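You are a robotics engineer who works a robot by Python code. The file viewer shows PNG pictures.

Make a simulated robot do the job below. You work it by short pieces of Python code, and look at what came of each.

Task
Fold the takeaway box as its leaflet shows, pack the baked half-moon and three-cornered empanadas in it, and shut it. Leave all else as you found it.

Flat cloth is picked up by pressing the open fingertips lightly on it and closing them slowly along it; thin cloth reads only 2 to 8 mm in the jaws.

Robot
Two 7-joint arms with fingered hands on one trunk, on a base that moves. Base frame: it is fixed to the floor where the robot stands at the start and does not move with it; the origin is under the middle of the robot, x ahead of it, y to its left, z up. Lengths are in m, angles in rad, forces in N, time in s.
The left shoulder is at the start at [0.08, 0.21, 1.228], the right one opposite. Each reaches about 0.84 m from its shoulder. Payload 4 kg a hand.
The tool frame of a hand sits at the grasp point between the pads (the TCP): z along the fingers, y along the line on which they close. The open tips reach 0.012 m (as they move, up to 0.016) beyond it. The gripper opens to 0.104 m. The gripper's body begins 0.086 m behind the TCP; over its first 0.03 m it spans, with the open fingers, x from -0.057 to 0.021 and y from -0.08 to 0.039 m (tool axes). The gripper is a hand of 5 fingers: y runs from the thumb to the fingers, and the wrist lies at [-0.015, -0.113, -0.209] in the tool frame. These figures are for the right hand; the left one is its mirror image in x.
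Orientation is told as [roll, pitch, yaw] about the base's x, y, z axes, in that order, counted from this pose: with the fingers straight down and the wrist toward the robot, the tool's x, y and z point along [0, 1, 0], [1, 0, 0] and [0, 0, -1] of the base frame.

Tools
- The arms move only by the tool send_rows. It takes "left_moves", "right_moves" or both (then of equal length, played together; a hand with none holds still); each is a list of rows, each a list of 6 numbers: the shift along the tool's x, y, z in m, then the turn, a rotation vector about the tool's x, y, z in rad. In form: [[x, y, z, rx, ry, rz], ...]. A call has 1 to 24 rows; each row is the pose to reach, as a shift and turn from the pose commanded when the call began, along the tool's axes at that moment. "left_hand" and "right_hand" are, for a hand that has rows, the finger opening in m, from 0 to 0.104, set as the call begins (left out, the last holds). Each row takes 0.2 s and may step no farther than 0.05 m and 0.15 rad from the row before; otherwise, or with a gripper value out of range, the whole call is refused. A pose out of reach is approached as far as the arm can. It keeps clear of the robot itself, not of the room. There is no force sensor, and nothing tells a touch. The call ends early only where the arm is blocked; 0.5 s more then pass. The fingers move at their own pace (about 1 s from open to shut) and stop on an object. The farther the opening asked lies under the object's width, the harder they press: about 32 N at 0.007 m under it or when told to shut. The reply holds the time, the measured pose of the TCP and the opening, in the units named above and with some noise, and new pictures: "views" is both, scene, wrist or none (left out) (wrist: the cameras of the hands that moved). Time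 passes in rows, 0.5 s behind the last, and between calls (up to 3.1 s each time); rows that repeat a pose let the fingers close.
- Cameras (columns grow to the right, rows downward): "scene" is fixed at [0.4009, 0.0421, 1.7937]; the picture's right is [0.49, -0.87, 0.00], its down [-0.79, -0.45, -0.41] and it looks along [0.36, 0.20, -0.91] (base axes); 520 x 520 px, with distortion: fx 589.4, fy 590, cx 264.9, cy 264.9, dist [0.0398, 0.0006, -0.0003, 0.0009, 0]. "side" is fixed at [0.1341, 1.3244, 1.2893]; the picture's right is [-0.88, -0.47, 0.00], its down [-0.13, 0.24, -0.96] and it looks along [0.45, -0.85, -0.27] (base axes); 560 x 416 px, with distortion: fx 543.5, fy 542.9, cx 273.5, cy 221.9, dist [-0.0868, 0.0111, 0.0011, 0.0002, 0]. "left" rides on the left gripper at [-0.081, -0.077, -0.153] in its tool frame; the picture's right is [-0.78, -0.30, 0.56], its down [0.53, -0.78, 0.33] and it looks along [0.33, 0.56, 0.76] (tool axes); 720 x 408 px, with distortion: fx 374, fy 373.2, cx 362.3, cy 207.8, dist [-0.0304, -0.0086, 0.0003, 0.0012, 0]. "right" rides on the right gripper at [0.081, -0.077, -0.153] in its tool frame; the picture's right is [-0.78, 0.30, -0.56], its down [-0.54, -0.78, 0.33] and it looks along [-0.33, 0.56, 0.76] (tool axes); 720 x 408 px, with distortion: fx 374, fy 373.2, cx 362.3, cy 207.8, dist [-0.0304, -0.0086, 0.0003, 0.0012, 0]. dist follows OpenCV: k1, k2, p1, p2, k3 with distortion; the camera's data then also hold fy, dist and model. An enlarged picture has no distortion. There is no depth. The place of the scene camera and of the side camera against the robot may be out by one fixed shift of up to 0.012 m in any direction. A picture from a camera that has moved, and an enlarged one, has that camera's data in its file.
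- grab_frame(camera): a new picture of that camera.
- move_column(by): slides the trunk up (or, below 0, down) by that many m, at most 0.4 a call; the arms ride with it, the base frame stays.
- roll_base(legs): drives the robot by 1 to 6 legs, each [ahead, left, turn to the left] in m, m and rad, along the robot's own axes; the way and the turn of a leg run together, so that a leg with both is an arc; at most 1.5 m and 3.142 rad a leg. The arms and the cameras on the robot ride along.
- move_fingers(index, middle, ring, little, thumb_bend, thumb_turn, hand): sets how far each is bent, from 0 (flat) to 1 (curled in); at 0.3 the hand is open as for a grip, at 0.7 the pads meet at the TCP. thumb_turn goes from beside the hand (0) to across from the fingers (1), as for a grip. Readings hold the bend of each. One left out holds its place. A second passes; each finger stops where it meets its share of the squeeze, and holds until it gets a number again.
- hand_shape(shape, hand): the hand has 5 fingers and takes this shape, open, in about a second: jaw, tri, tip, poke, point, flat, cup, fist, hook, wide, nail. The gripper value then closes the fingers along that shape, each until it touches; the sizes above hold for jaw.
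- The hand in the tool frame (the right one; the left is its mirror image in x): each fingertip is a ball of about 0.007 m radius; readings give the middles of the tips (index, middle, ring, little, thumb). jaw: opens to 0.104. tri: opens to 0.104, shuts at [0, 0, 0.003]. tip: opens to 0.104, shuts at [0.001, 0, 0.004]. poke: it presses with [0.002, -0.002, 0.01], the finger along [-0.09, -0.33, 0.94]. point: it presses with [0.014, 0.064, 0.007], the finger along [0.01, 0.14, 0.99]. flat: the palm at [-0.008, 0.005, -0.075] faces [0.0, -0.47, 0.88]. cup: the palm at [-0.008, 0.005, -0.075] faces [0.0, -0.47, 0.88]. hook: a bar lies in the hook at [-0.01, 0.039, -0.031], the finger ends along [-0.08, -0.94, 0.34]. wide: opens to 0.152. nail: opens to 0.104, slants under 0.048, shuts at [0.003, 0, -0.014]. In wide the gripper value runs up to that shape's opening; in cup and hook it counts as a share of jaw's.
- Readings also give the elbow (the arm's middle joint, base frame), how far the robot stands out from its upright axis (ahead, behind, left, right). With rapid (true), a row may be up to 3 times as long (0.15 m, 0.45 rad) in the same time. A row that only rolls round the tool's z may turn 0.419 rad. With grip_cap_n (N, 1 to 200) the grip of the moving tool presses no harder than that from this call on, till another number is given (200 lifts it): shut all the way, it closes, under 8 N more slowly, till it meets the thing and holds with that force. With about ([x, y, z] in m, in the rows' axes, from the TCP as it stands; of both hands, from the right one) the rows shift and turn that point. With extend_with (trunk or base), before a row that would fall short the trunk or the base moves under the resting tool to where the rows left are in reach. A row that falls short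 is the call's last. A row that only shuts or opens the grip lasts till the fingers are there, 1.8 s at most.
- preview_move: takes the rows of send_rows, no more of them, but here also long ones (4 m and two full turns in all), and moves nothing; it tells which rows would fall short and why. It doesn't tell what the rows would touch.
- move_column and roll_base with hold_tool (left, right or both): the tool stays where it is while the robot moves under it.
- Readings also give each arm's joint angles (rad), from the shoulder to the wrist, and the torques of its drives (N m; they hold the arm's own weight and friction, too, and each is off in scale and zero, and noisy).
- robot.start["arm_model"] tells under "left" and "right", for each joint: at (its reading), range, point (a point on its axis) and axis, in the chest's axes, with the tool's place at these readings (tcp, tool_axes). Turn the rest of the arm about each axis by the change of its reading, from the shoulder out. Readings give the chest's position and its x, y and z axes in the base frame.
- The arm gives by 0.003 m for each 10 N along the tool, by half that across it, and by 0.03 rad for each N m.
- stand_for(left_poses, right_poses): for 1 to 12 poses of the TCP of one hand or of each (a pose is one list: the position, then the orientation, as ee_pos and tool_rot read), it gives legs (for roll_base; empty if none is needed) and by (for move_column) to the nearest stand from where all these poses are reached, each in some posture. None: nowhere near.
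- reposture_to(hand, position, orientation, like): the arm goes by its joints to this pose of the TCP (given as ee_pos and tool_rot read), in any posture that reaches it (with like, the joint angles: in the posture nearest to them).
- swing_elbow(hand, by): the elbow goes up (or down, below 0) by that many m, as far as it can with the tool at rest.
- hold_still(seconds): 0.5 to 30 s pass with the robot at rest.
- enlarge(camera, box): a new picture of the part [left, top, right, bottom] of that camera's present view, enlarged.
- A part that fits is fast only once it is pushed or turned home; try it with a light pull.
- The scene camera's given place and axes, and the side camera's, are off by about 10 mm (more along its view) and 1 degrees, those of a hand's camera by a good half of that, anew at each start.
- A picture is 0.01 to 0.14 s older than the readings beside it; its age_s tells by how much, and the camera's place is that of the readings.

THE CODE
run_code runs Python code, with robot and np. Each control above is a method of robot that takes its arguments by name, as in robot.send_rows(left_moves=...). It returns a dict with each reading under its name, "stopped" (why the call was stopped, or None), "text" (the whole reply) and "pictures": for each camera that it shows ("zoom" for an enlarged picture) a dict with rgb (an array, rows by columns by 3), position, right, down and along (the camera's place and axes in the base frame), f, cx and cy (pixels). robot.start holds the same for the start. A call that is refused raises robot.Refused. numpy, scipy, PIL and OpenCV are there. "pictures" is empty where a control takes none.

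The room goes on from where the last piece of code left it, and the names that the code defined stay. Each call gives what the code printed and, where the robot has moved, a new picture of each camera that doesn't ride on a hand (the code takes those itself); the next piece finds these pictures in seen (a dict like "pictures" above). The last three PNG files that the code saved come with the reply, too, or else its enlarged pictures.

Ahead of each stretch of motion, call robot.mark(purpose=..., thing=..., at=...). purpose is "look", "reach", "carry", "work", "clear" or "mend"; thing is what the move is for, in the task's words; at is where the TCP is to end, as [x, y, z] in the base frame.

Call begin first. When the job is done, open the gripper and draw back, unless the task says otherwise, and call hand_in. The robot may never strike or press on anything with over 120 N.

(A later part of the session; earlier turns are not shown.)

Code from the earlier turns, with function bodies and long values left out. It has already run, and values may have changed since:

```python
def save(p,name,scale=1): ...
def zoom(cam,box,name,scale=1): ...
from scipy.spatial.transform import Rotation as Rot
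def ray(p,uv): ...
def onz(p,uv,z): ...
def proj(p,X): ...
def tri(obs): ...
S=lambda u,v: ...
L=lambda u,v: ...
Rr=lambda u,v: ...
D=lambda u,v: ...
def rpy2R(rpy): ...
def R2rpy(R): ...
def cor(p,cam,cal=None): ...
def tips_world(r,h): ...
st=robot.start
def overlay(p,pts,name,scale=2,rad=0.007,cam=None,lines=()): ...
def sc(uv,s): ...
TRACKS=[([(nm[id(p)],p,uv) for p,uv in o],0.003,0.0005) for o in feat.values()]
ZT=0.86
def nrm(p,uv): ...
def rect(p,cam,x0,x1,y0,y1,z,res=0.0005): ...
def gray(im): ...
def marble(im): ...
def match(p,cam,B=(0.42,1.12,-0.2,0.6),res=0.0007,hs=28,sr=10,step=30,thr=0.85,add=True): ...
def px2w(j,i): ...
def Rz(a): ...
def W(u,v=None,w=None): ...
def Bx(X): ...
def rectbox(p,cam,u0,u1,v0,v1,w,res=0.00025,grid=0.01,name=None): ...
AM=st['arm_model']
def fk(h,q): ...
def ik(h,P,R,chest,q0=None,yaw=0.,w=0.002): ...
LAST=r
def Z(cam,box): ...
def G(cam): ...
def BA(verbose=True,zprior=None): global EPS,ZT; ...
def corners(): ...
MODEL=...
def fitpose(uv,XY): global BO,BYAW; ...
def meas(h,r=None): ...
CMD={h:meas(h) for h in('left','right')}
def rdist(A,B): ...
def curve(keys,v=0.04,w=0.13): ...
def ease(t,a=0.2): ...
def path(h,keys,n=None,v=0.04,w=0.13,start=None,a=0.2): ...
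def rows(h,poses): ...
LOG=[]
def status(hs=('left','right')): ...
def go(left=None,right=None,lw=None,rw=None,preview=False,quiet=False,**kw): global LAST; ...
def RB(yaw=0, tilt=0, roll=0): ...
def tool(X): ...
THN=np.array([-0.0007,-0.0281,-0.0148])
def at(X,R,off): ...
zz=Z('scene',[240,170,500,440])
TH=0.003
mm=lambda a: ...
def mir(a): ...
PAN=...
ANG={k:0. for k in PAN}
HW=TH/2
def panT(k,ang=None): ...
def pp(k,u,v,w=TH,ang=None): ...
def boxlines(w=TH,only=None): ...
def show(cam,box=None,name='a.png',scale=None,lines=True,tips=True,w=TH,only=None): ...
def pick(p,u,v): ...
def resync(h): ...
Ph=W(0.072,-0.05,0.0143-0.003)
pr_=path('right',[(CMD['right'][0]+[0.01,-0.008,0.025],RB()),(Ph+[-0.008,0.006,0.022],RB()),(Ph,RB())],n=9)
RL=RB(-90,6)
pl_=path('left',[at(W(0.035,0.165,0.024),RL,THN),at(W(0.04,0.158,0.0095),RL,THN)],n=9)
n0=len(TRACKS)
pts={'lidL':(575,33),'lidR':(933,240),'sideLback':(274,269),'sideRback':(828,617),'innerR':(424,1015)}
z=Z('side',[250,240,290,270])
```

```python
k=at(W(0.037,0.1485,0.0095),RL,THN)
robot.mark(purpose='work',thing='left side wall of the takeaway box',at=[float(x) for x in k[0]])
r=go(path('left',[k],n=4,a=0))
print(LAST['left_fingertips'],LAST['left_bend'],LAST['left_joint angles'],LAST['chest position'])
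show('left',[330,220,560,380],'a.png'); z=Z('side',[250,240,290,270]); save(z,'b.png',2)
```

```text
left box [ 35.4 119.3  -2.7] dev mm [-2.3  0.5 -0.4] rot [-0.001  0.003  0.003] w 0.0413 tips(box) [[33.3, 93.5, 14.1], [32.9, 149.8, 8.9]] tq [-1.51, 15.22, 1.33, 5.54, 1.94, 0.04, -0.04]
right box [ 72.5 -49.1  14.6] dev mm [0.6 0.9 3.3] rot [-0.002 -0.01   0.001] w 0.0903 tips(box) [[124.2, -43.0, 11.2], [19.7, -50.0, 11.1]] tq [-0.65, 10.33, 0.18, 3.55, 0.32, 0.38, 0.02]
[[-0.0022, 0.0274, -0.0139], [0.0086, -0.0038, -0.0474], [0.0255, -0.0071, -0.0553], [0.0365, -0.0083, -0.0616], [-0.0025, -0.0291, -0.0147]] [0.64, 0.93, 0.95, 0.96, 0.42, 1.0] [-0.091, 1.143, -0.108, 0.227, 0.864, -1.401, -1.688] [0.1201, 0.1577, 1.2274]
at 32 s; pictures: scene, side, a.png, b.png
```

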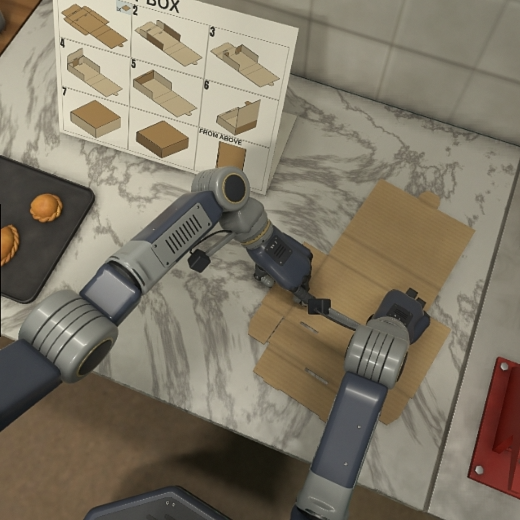

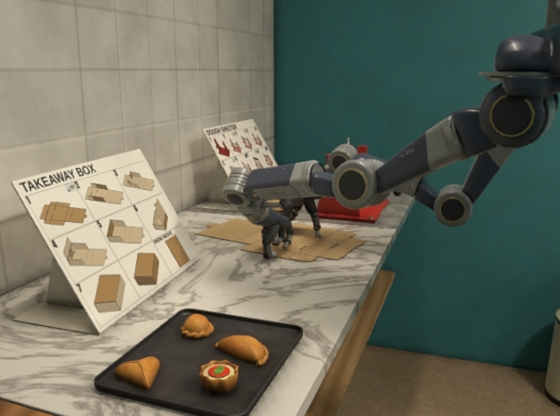

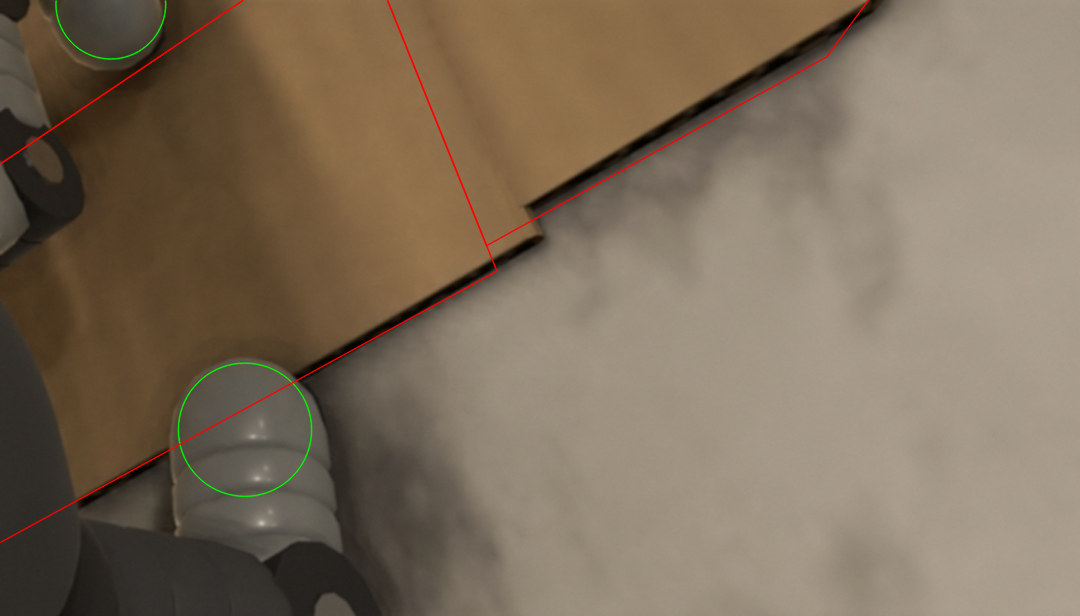

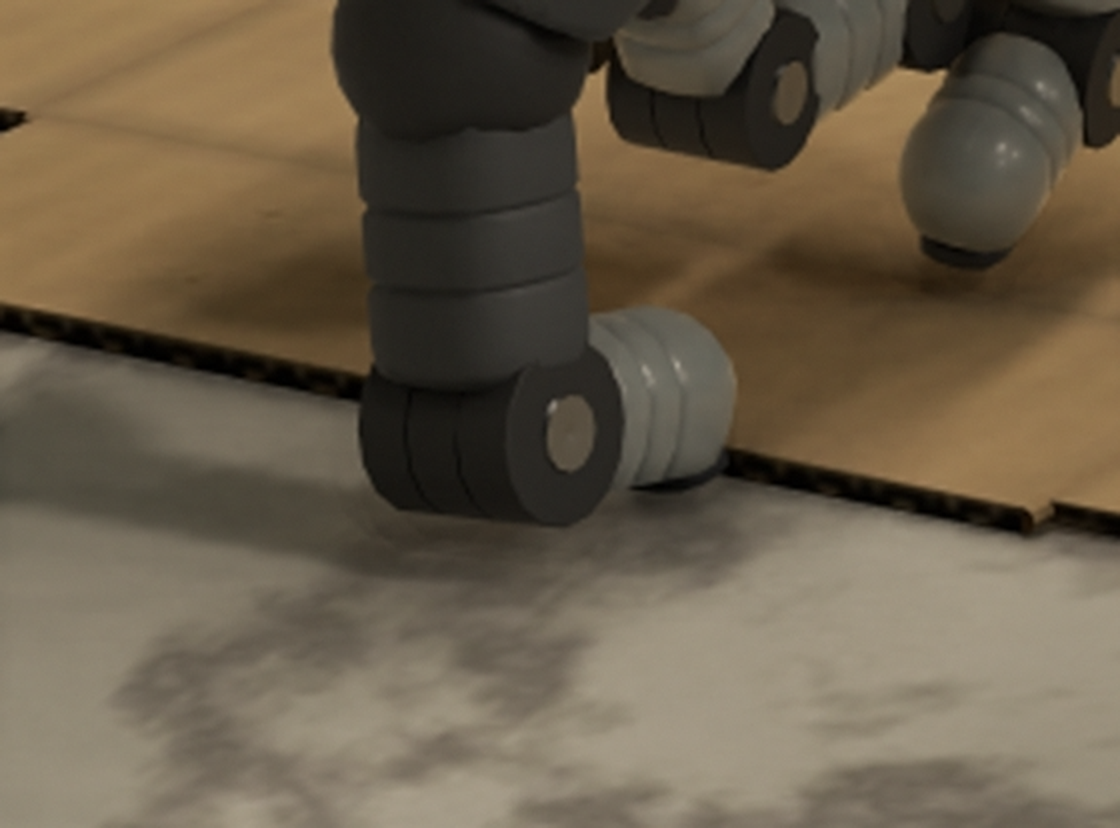

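```python
def tqmodel(h,r):
    q=np.array(r[h+'_joint angles']); m=AM[h]; T=np.eye(3); ax=[]
    for i in range(7):
        a=np.array(m['axis'][i]); a=a/np.linalg.norm(a); ax.append(T@a); T=T@Rot.from_rotvec(a*(q[i]-m['at'][i])).as_matrix()
    tcp,R,pts=fk(h,q); ax=np.array(ax); u=lambda v:v/np.linalg.norm(v); z=np.array([0,0,1.])
    dirs=[u(pts[3]-pts[1]),u(pts[5]-pts[3]),u(pts[6]-pts[5])]
    F=np.array([[ax[j]@np.cross(d,z) if j<=lim else 0 for d,lim in zip(dirs,(2,4,6))] for j in range(7)])
    J=np.array([np.cross(ax[j],tcp-pts[j]) for j in range(7)])
    return F,J
FREE=[('left',st),('right',st),('left',LOG[0]),('left',LOG[1])]
def fittq():
    global TQ
    A=[];b=[]
    for h,r in FREE:
        F,_=tqmodel(h,r); Zr=np.zeros((7,14)); Zr[:,(0 if h=='left' else 7):][:,:7]=np.eye(7); A.append(np.c_[F,Zr]); b.append(r[h+'_joint torques'])
    A.append(np.c_[np.zeros((14,3)),np.eye(14)*0.4]); b.append(np.zeros(14))
    TQ=np.linalg.lstsq(np.vstack(A),np.concatenate(b),rcond=None)[0]
fittq(); print(TQ)
def force(h,r=None):
    r=r or LAST; F,J=tqmodel(h,r); d=np.array(r[h+'_joint torques'])-F@TQ[:3]-(TQ[3:10] if h=='left' else TQ[10:])
    w=1/np.array([.4,.6,.4,.4,.2,.2,.2]); return np.round(-np.linalg.lstsq(J*w[:,None],d*w,rcond=None)[0],1)
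for r in LOG: print(force('left',r),force('right',r))
Pr,Rr_=CMD['right']
pr_=[(Pr+[0,0,-0.002],Rr_),(Pr+[0,0,-0.004],Rr_)]
pl_=[at(W(0.037,0.1485,0.0088),RL,THN),at(W(0.037,0.148,0.008),RL,THN),at(W(0.037,0.1465,0.008),RL,THN)]
for th in (4,10,17,24,30):
    t=np.radians(th); pl_.append(at(W(0.037,0.1465-0.049*(1-np.cos(t)),0.008+0.049*np.sin(t)),RL,THN))
r=go(pl_,pr_); print(force('left'),force('right'))
print(LAST['left_fingertips'],LAST['left_bend'])
show('left',[260,170,560,408],'a.png'); z=Z('side',[230,215,320,280]); save(z,'b.png',2)
```

```text
[10.0469  5.9111  1.6926 -0.1231 -0.3798 -0.0328  0.1373  0.0784 -0.0308 -0.0065  0.2229  0.6216 -0.1495 -0.4064  0.0061 -0.1337 -0.0172]
[-0.1  0.1  0.2] [-0.6 -1.4  4.9]
[ 0.2 -0.1 -0.4] [ 2.8 -1.4  6.9]
[-0.1 -0.3  0.5] [-0.4  0.   4.5]
[-0.6  3.   0.3] [-1.3 -1.6  6.1]
left box [ 36.5 110.7  19.8] dev mm [-1.2  0.4 -0.9] rot [-0.001  0.003  0.003] w 0.0412 tips(box) [[34.4, 85.0, 36.6], [35.0, 140.5, 31.8]] tq [-0.02, 15.46, 1.09, 6.28, 1.26, -0.12, -0.03]
right box [ 74.8 -51.2  14. ] dev mm [ 2.7 -1.4  6.7] rot [-0.004 -0.022  0.   ] w 0.0902 tips(box) [[126.5, -45.2, 11.2], [22.1, -52.0, 9.9]] tq [-1.2, 6.97, -0.36, 1.45, 0.71, -0.64, -0.12]
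[-0.  -0.5 -1.2] [ 1.3 -2.5 10.7]
[[-0.0022, 0.0274, -0.0139], [0.0086, -0.0038, -0.0474], [0.0255, -0.0071, -0.0553], [0.0365, -0.0083, -0.0616], [-0.0014, -0.0283, -0.015]] [0.64, 0.93, 0.95, 0.96, 0.43, 1.0]
at 35 s; pictures: scene, side, a.png, b.png
```

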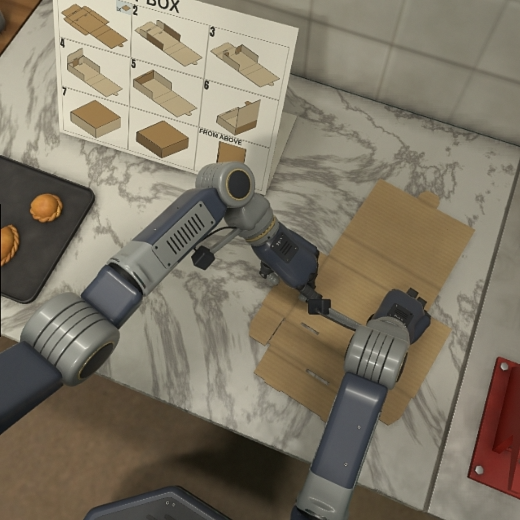

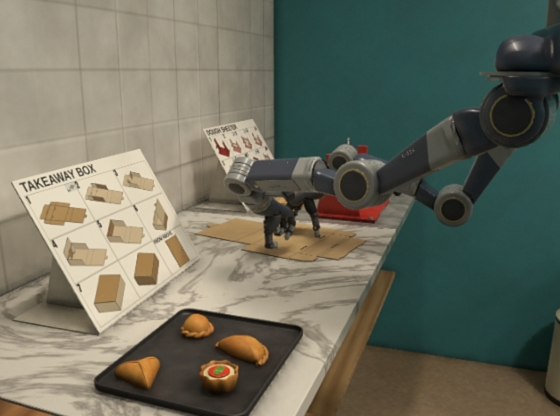

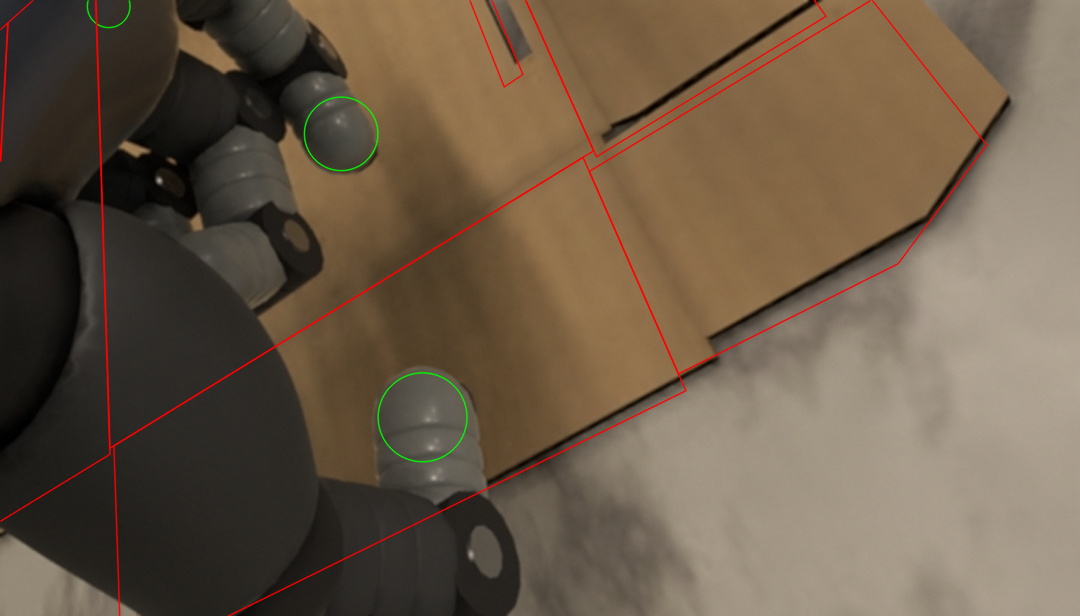

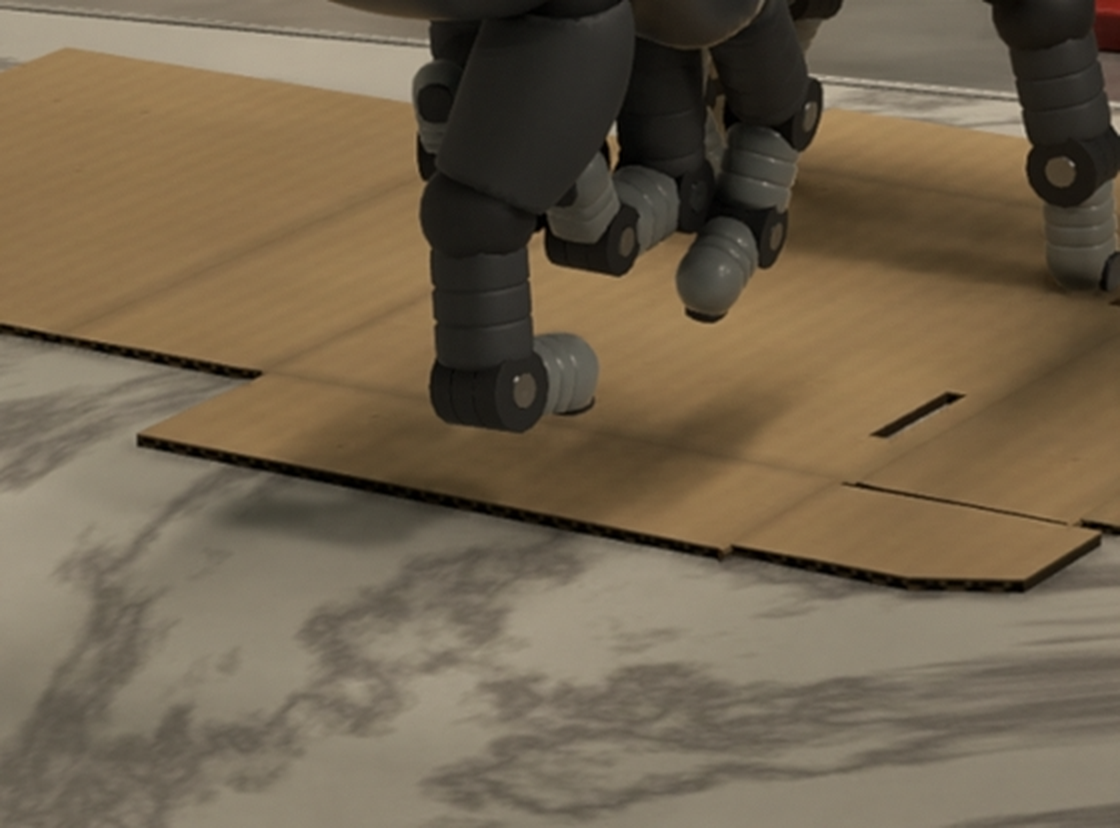

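```python
ps=show('scene',[240,170,500,440],'a.png',lines=False,tips=False)
pL=show('left',[300,100,660,408],'b.png',lines=False)
pR=show('right',[0,0,400,300],'c.png',lines=False)
```

```text
at 35 s; pictures: a.png, b.png, c.png
```

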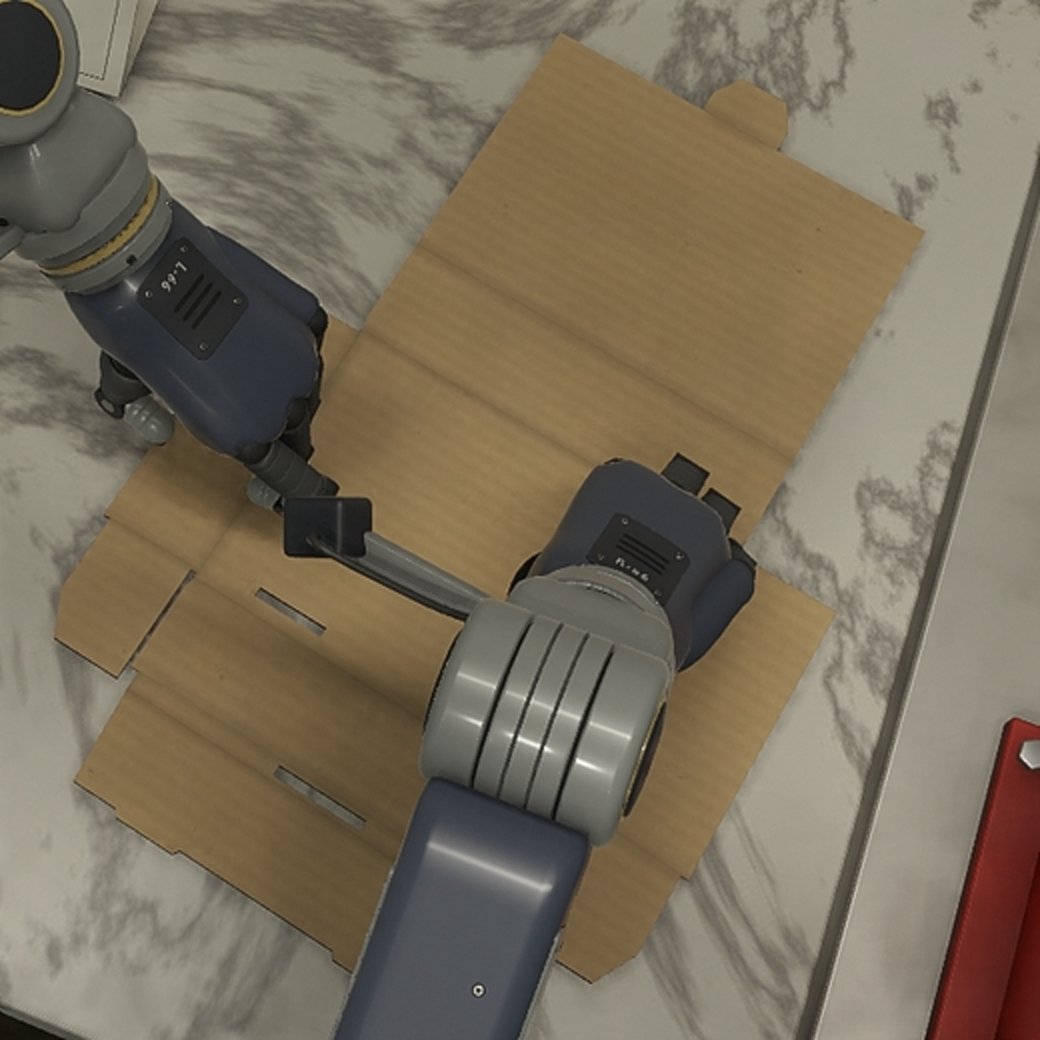

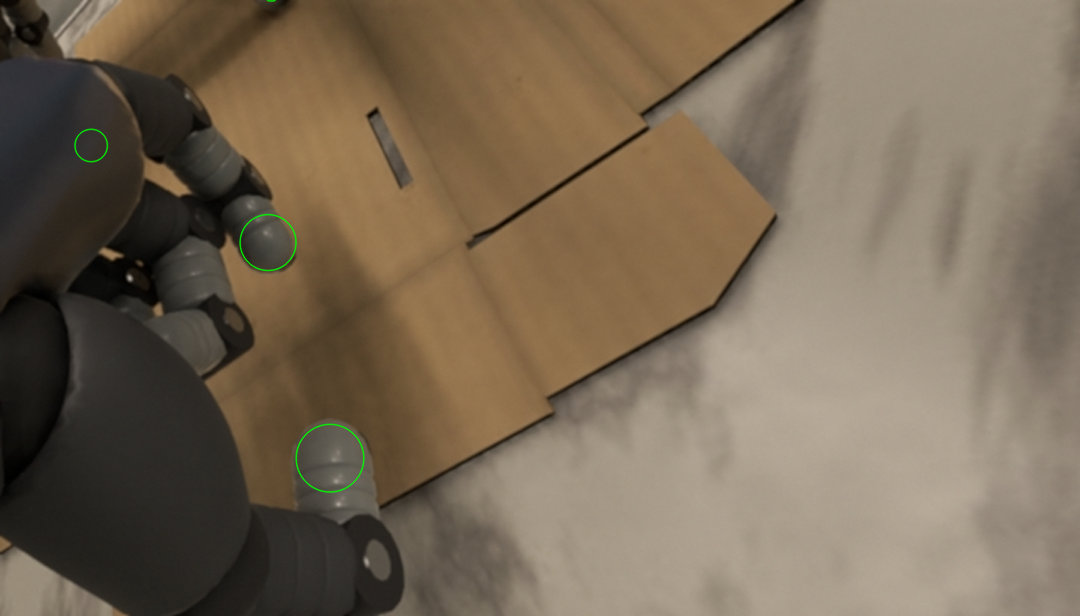

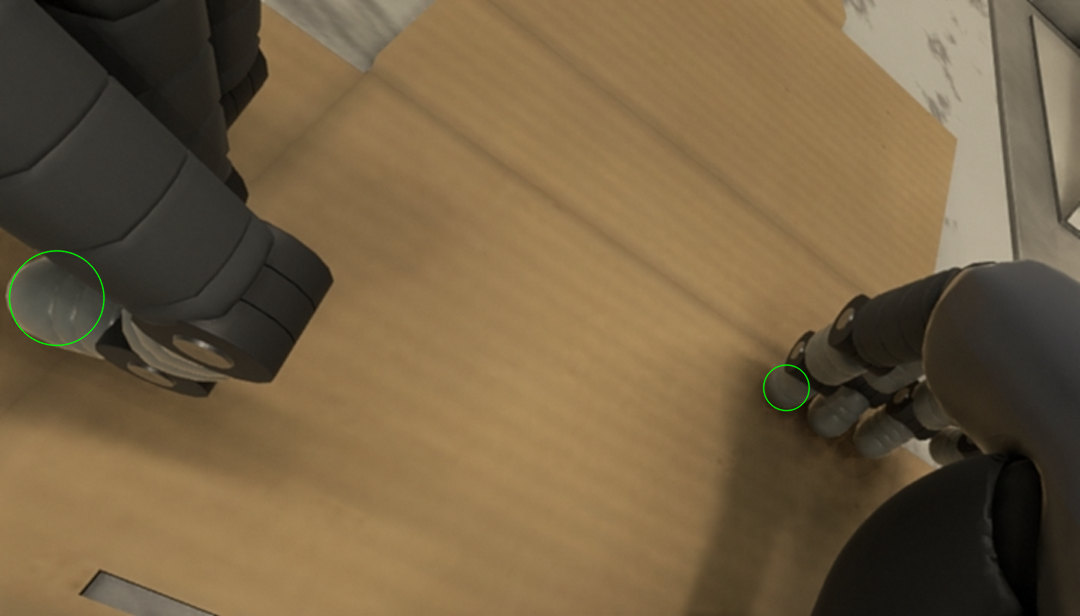

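```python
MODEL.update({'sideLfront':(.0025,.145),'sideRfront':(.0025,-.145),'earLout':(-.056,.132),'earLin':(-.056,.0995),'earRout':(-.056,-.132),'earRin':(-.056,-.0995)})
pts={'lidL':(562,33),'lidR':(925,231),'sideRback':(837,612),'innerL':(75,779),'earLout':(55,636),'earRout':(591,981)}
fitpose([MODEL[k] for k in pts],[onz(*pick(ps,*pts[k]),ZT+TH) for k in pts])
for n,uv in [('sideLfront',(554,411)),('edge',(380,505)),('earLout',(776,214))]: print(n,Bx(onz(*pick(pL,*uv),ZT+TH))*1e3)
status()
RL=RB(-90,5); U=0.03
Pr,Rr_=CMD['right']
pr_=[(Pr+[-0.001,0,-0.002],Rr_),(Pr+[-0.002,0,-0.004],Rr_),(Pr+[-0.003,0,-0.006],Rr_)]
pl_=path('left',[at(W(U,0.157,0.020),RL,THN),at(W(U,0.157,0.0085),RL,THN)],n=4,a=0)
pl_+=[at(W(U,v,0.008),RL,THN) for v in (0.153,0.150,0.148,0.147)]
robot.mark(purpose='mend',thing='left side wall of the takeaway box',at=[float(x) for x in pl_[-1][0]])
r=go(pl_,pr_); print(force('left'),force('right'))
print(LAST['left_fingertips'],LAST['left_bend'])
show('left',[330,220,560,380],'a.png'); z=Z('side',[250,240,290,270]); save(z,'b.png',2)
```

```text
box [0.6846 0.0527 0.8497] -3.2604917661003787 res mm [1.3 0.8 0.7 0.5 0.8 0.8]
sideLfront [  0.8446 148.2127   3.    ]
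edge [ 48.0206 148.134    3.    ]
earLout [-57.5322 134.8448   3.    ]
left box [ 41.1 115.4  19.8] dev mm [-1.2  0.4 -0.9] rot [-0.001  0.003  0.003] w 0.0412 tips(box) [[38.1, 89.7, 36.6], [40.6, 145.1, 31.8]] tq [-0.02, 15.46, 1.09, 6.28, 1.26, -0.12, -0.03]
right box [ 74.1 -47.7  14. ] dev mm [ 2.7 -1.4  6.7] rot [-0.004 -0.022  0.   ] w 0.0902 tips(box) [[126.0, -43.4, 11.2], [21.4, -46.8, 9.9]] tq [-1.2, 6.97, -0.36, 1.45, 0.71, -0.64, -0.12]
left box [ 29.5 121.6  -3.7] dev mm [-1.   4.   0.6] rot [ 0.003 -0.002 -0.   ] w 0.0417 tips(box) [[27.2, 95.5, 12.5], [28.0, 152.5, 8.2]] tq [-3.35, 12.69, 1.05, 5.23, 2.76, -0.03, 0.06]
right box [ 73.8 -47.8  13.9] dev mm [ 5.4 -1.5 12.6] rot [-0.002 -0.021 -0.003] w 0.0901 tips(box) [[125.7, -43.6, 11.0], [21.1, -46.8, 9.8]] tq [-1.8, 0.97, -0.85, -2.08, 0.91, -2.09, -0.25]
[0.9 6.9 1.9] [ 3.8 -3.2 19.2]
[[-0.0022, 0.0274, -0.0139], [0.0086, -0.0038, -0.0474], [0.0255, -0.0071, -0.0553], [0.0365, -0.0083, -0.0616], [-0.0015, -0.0298, -0.0144]] [0.64, 0.93, 0.95, 0.96, 0.41, 1.0]
at 37 s; pictures: scene, side, a.png, b.png
```

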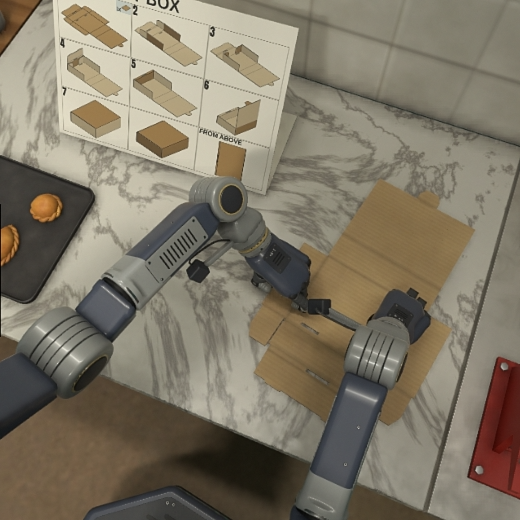

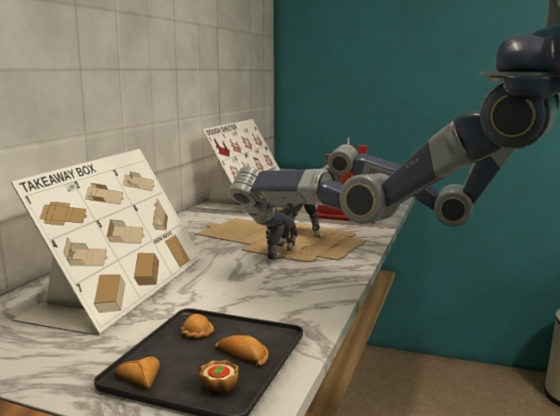

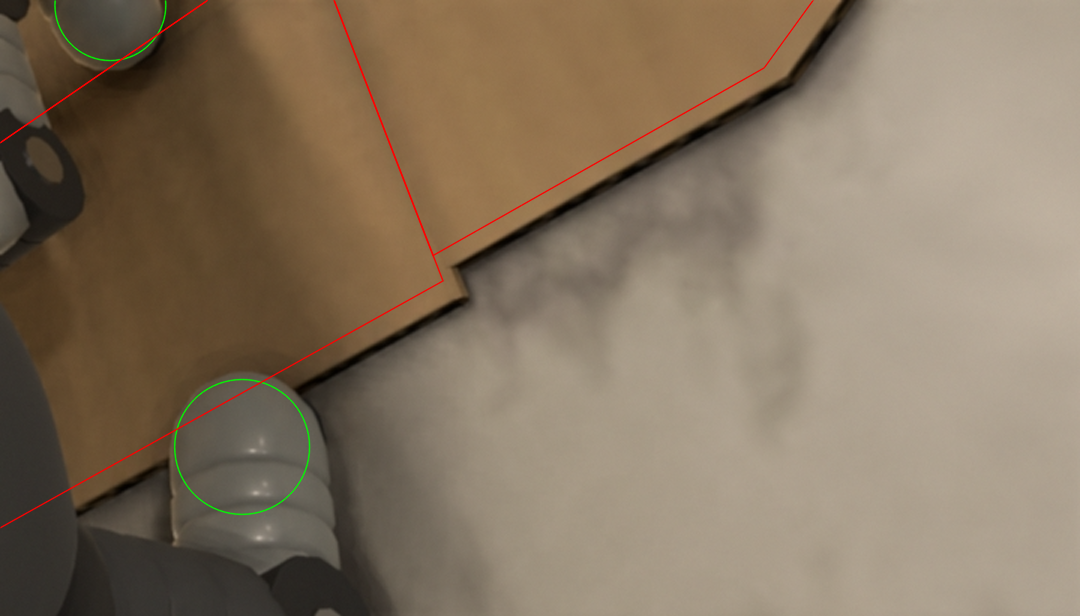

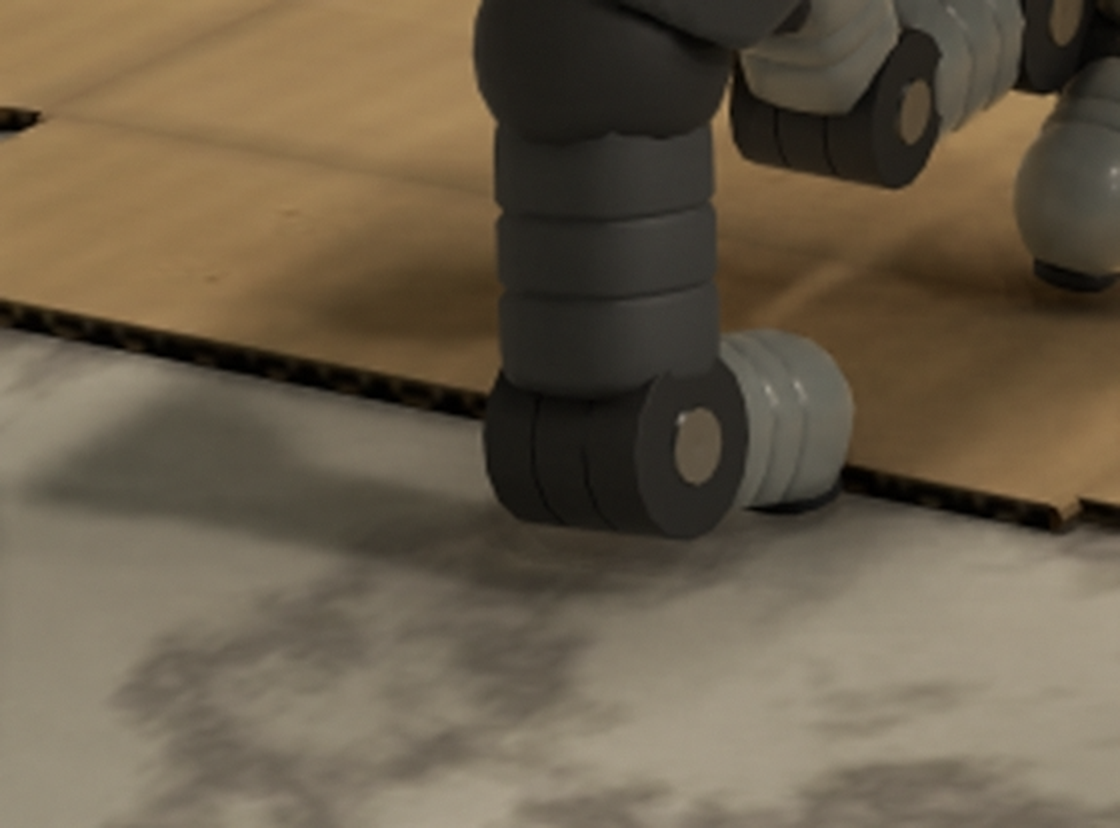

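```python
def arcL(th,v0=0.147,w0=0.008): t=np.radians(th); return at(W(U,v0-0.049*(1-np.cos(t)),w0+0.049*np.sin(t)),RL,THN)
pl_=[arcL(t) for t in (2,5,8,11)]
robot.mark(purpose='work',thing='left side wall of the takeaway box',at=[float(x) for x in pl_[-1][0]])
r=go(pl_); print(force('left'),force('right'))
print(LAST['left_fingertips'],LAST['left_bend'])
show('left',[330,220,560,380],'a.png'); z=Z('side',[240,230,310,280]); save(z,'b.png',2)
```

```text
left box [ 29.6 121.1   1.8] dev mm [-0.8  4.4 -3.2] rot [ 0.001  0.004 -0.003] w 0.0417 tips(box) [[27.4, 95.0, 18.1], [25.9, 149.8, 13.7]] tq [-3.69, 15.74, 1.95, 7.09, 4.16, 0.4, 0.01]
right box [ 73.7 -48.1  13.7] dev mm [ 5.3 -1.8 12.4] rot [-0.002 -0.023  0.001] w 0.0887 tips(box) [[125.6, -43.7, 10.9], [19.7, -47.7, 9.3]] tq [-1.71, 0.4, -1.16, -1.54, 1.13, -1.81, -0.1]
[-0.6  8.9 -3.4] [ 3.1 -3.7 19.1]
[[-0.0022, 0.0274, -0.0139], [0.0086, -0.0038, -0.0474], [0.0255, -0.0071, -0.0553], [0.0365, -0.0083, -0.0616], [-0.0038, -0.0275, -0.0143]] [0.64, 0.93, 0.95, 0.96, 0.44, 1.0]
at 38 s; pictures: scene, side, a.png, b.png
```

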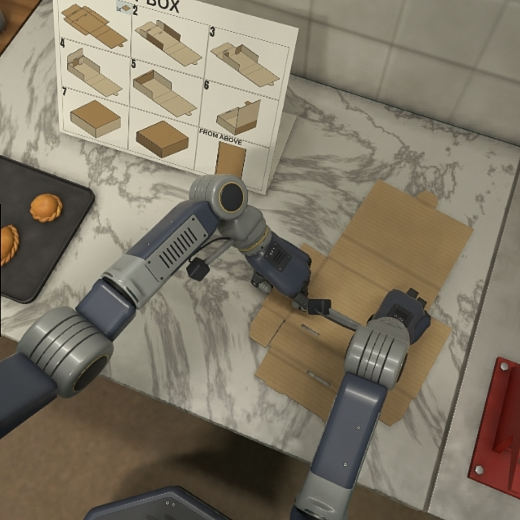

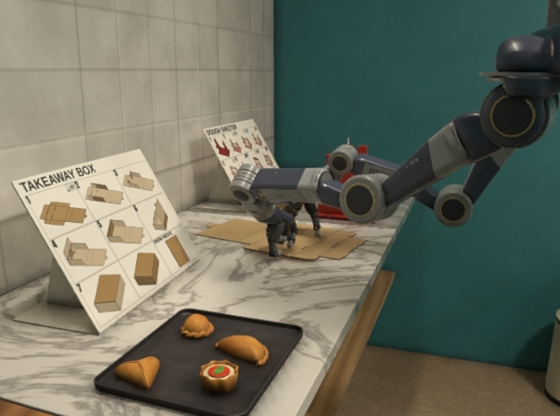

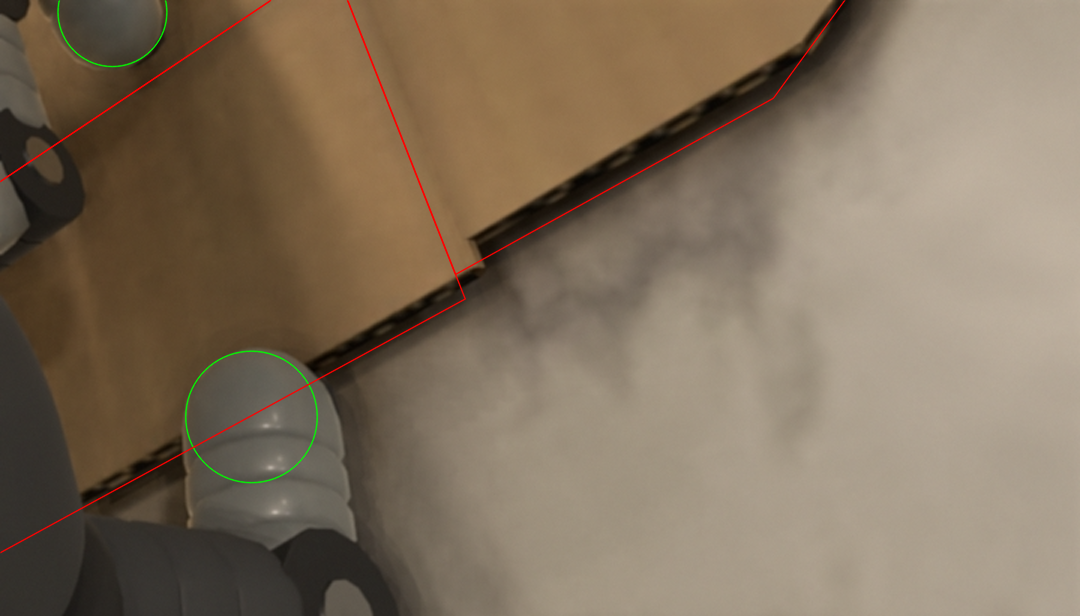

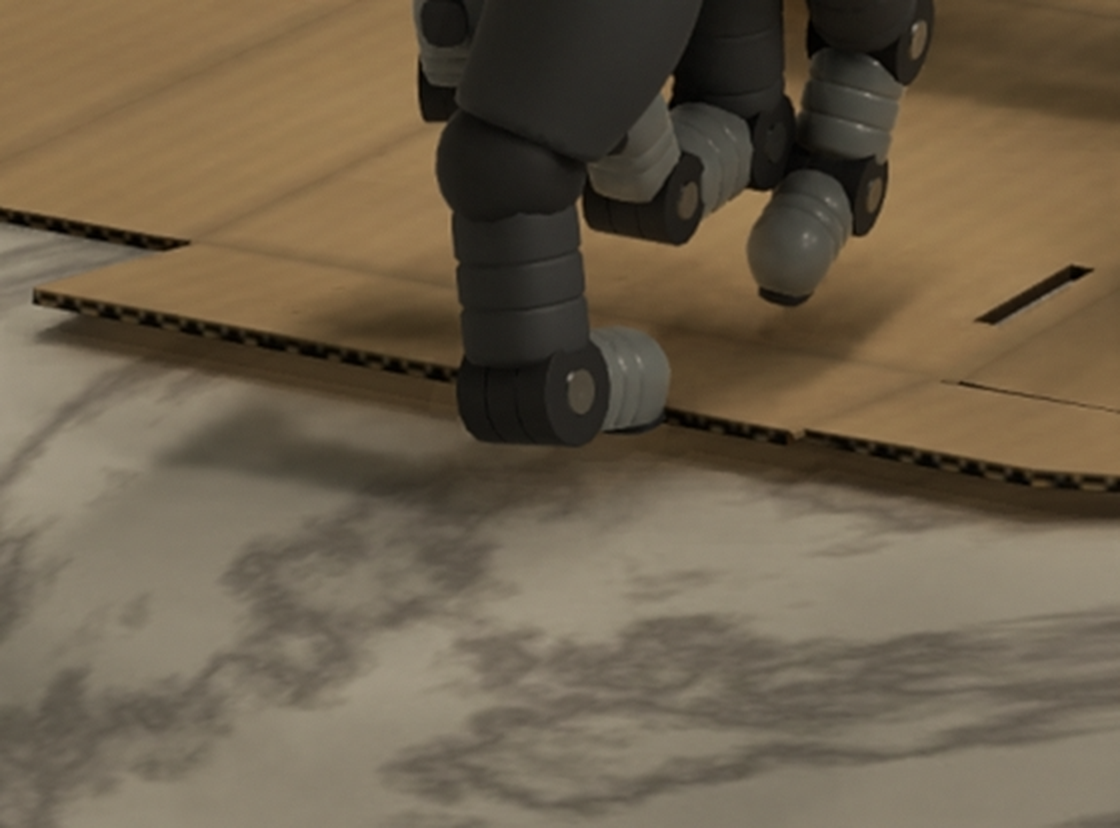

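```python
def arcL2(th,r=0.0452,hv=0.0935): t=np.radians(th); return at(W(U,hv+r*np.cos(t)+0.0076,0.0015+r*np.sin(t)+0.0071),RL,THN)
pl_=[arcL2(t) for t in (15,20,26,33,40,47,54)]
r=go(pl_); print(force('left'),force('right'))
print(LAST['left_fingertips'],LAST['left_bend'])
show('left',[280,130,620,408],'a.png'); z=Z('side',[235,215,325,280]); save(z,'b.png',2)
```

```text
left box [ 28.3 102.   35.9] dev mm [-2.2  3.8  3.1] rot [ 0.008 -0.003  0.005] w 0.0418 tips(box) [[26.2, 75.8, 52.0], [23.9, 130.1, 49.2]] tq [-3.6, 12.17, 0.34, 4.11, 2.27, 0.89, -0.04]
right box [ 72.1 -47.7  13.9] dev mm [ 3.7 -1.3 12.6] rot [-0.004 -0.019  0.004] w 0.0912 tips(box) [[124.0, -43.2, 10.9], [19.3, -46.8, 9.9]] tq [-2.28, 1.64, -1.06, -1.72, 1.29, -1.8, 0.03]
[-1.9  8.2  6.3] [ 2.8 -4.5 18.7]
[[-0.0022, 0.0274, -0.0139], [0.0086, -0.0038, -0.0474], [0.0255, -0.0071, -0.0553], [0.0365, -0.0083, -0.0616], [-0.0042, -0.027, -0.0154]] [0.64, 0.93, 0.95, 0.96, 0.45, 1.0]
at 40 s; pictures: scene, side, a.png, b.png
```

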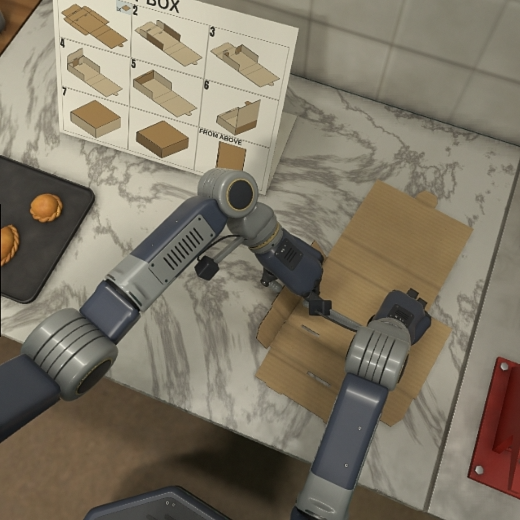

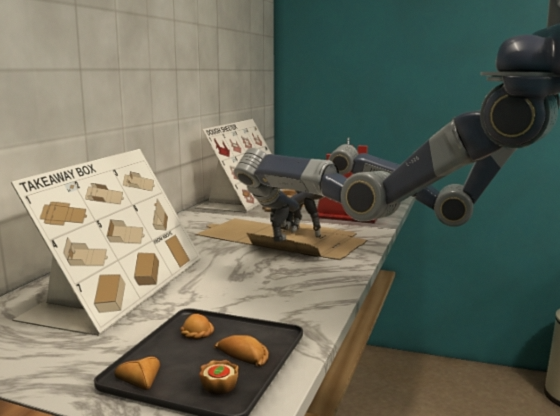

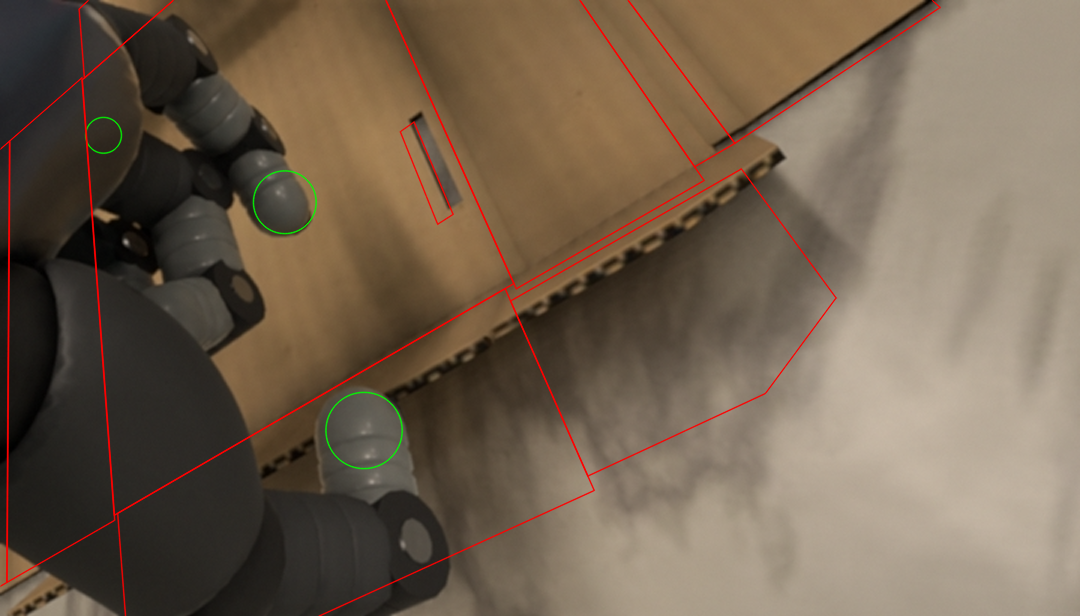

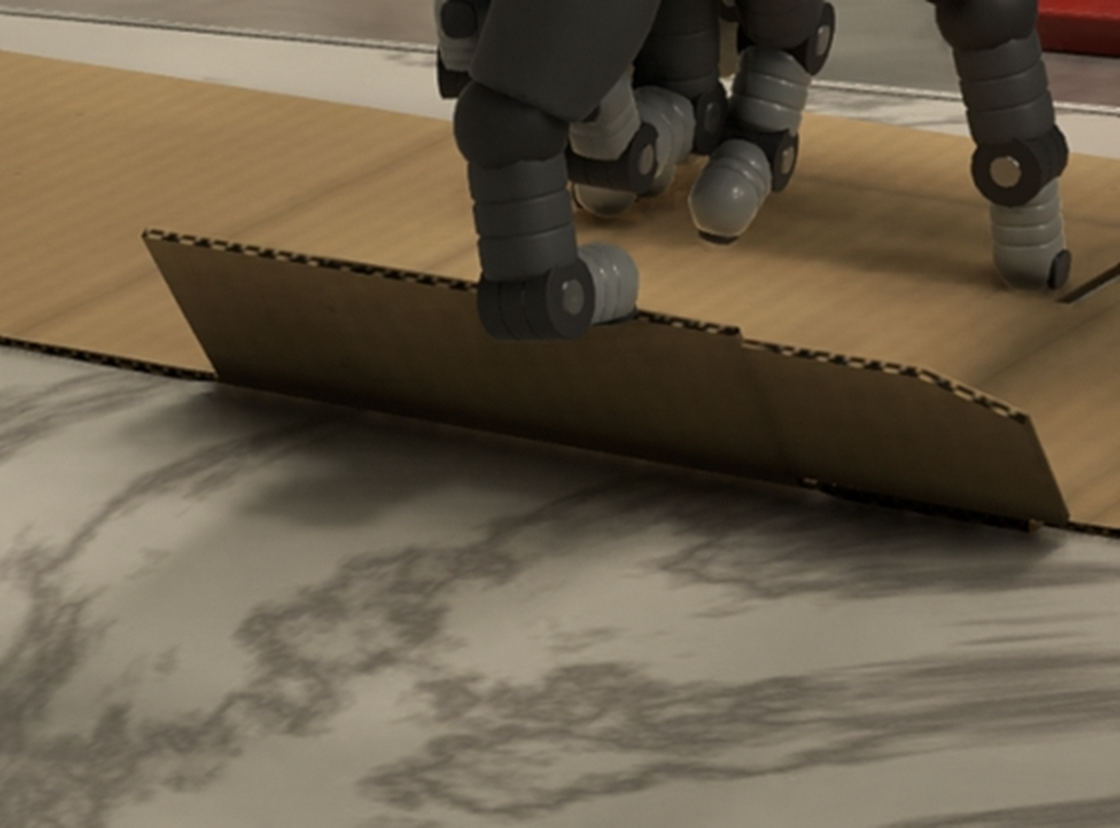

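```python
pl_=[at(W(U,v,w),RL,THN) for v,w in ((0.134,0.047),(0.143,0.046),(0.150,0.040))]
r=go(pl_); print(force('left'),force('right'))
ps=show('scene',[240,170,500,440],'a.png',lines=False,tips=False)
pd=show('side',[190,200,380,290],'b.png',lines=False,tips=False)
pL=show('left',[280,100,680,408],'c.png',lines=False)
```

```text
left box [ 27.3 119.6  26.9] dev mm [-3.5 -0.9 -0.8] rot [ 0.    -0.001  0.003] w 0.0415 tips(box) [[25.1, 93.5, 43.2], [24.6, 148.7, 39.0]] tq [-0.22, 15.04, 1.08, 5.9, 1.26, 0.18, -0.04]
right box [ 72.5 -48.   13.8] dev mm [ 4.1 -1.6 12.5] rot [-0.001 -0.019  0.007] w 0.0903 tips(box) [[124.4, -43.3, 10.8], [19.2, -46.6, 10.4]] tq [-1.78, 1.25, -0.72, -1.99, 0.9, -1.88, 0.08]
[-0.6  0.2 -0.4] [ 2.6 -3.3 19.4]
at 41 s; pictures: scene, side, a.png, b.png, c.png
```

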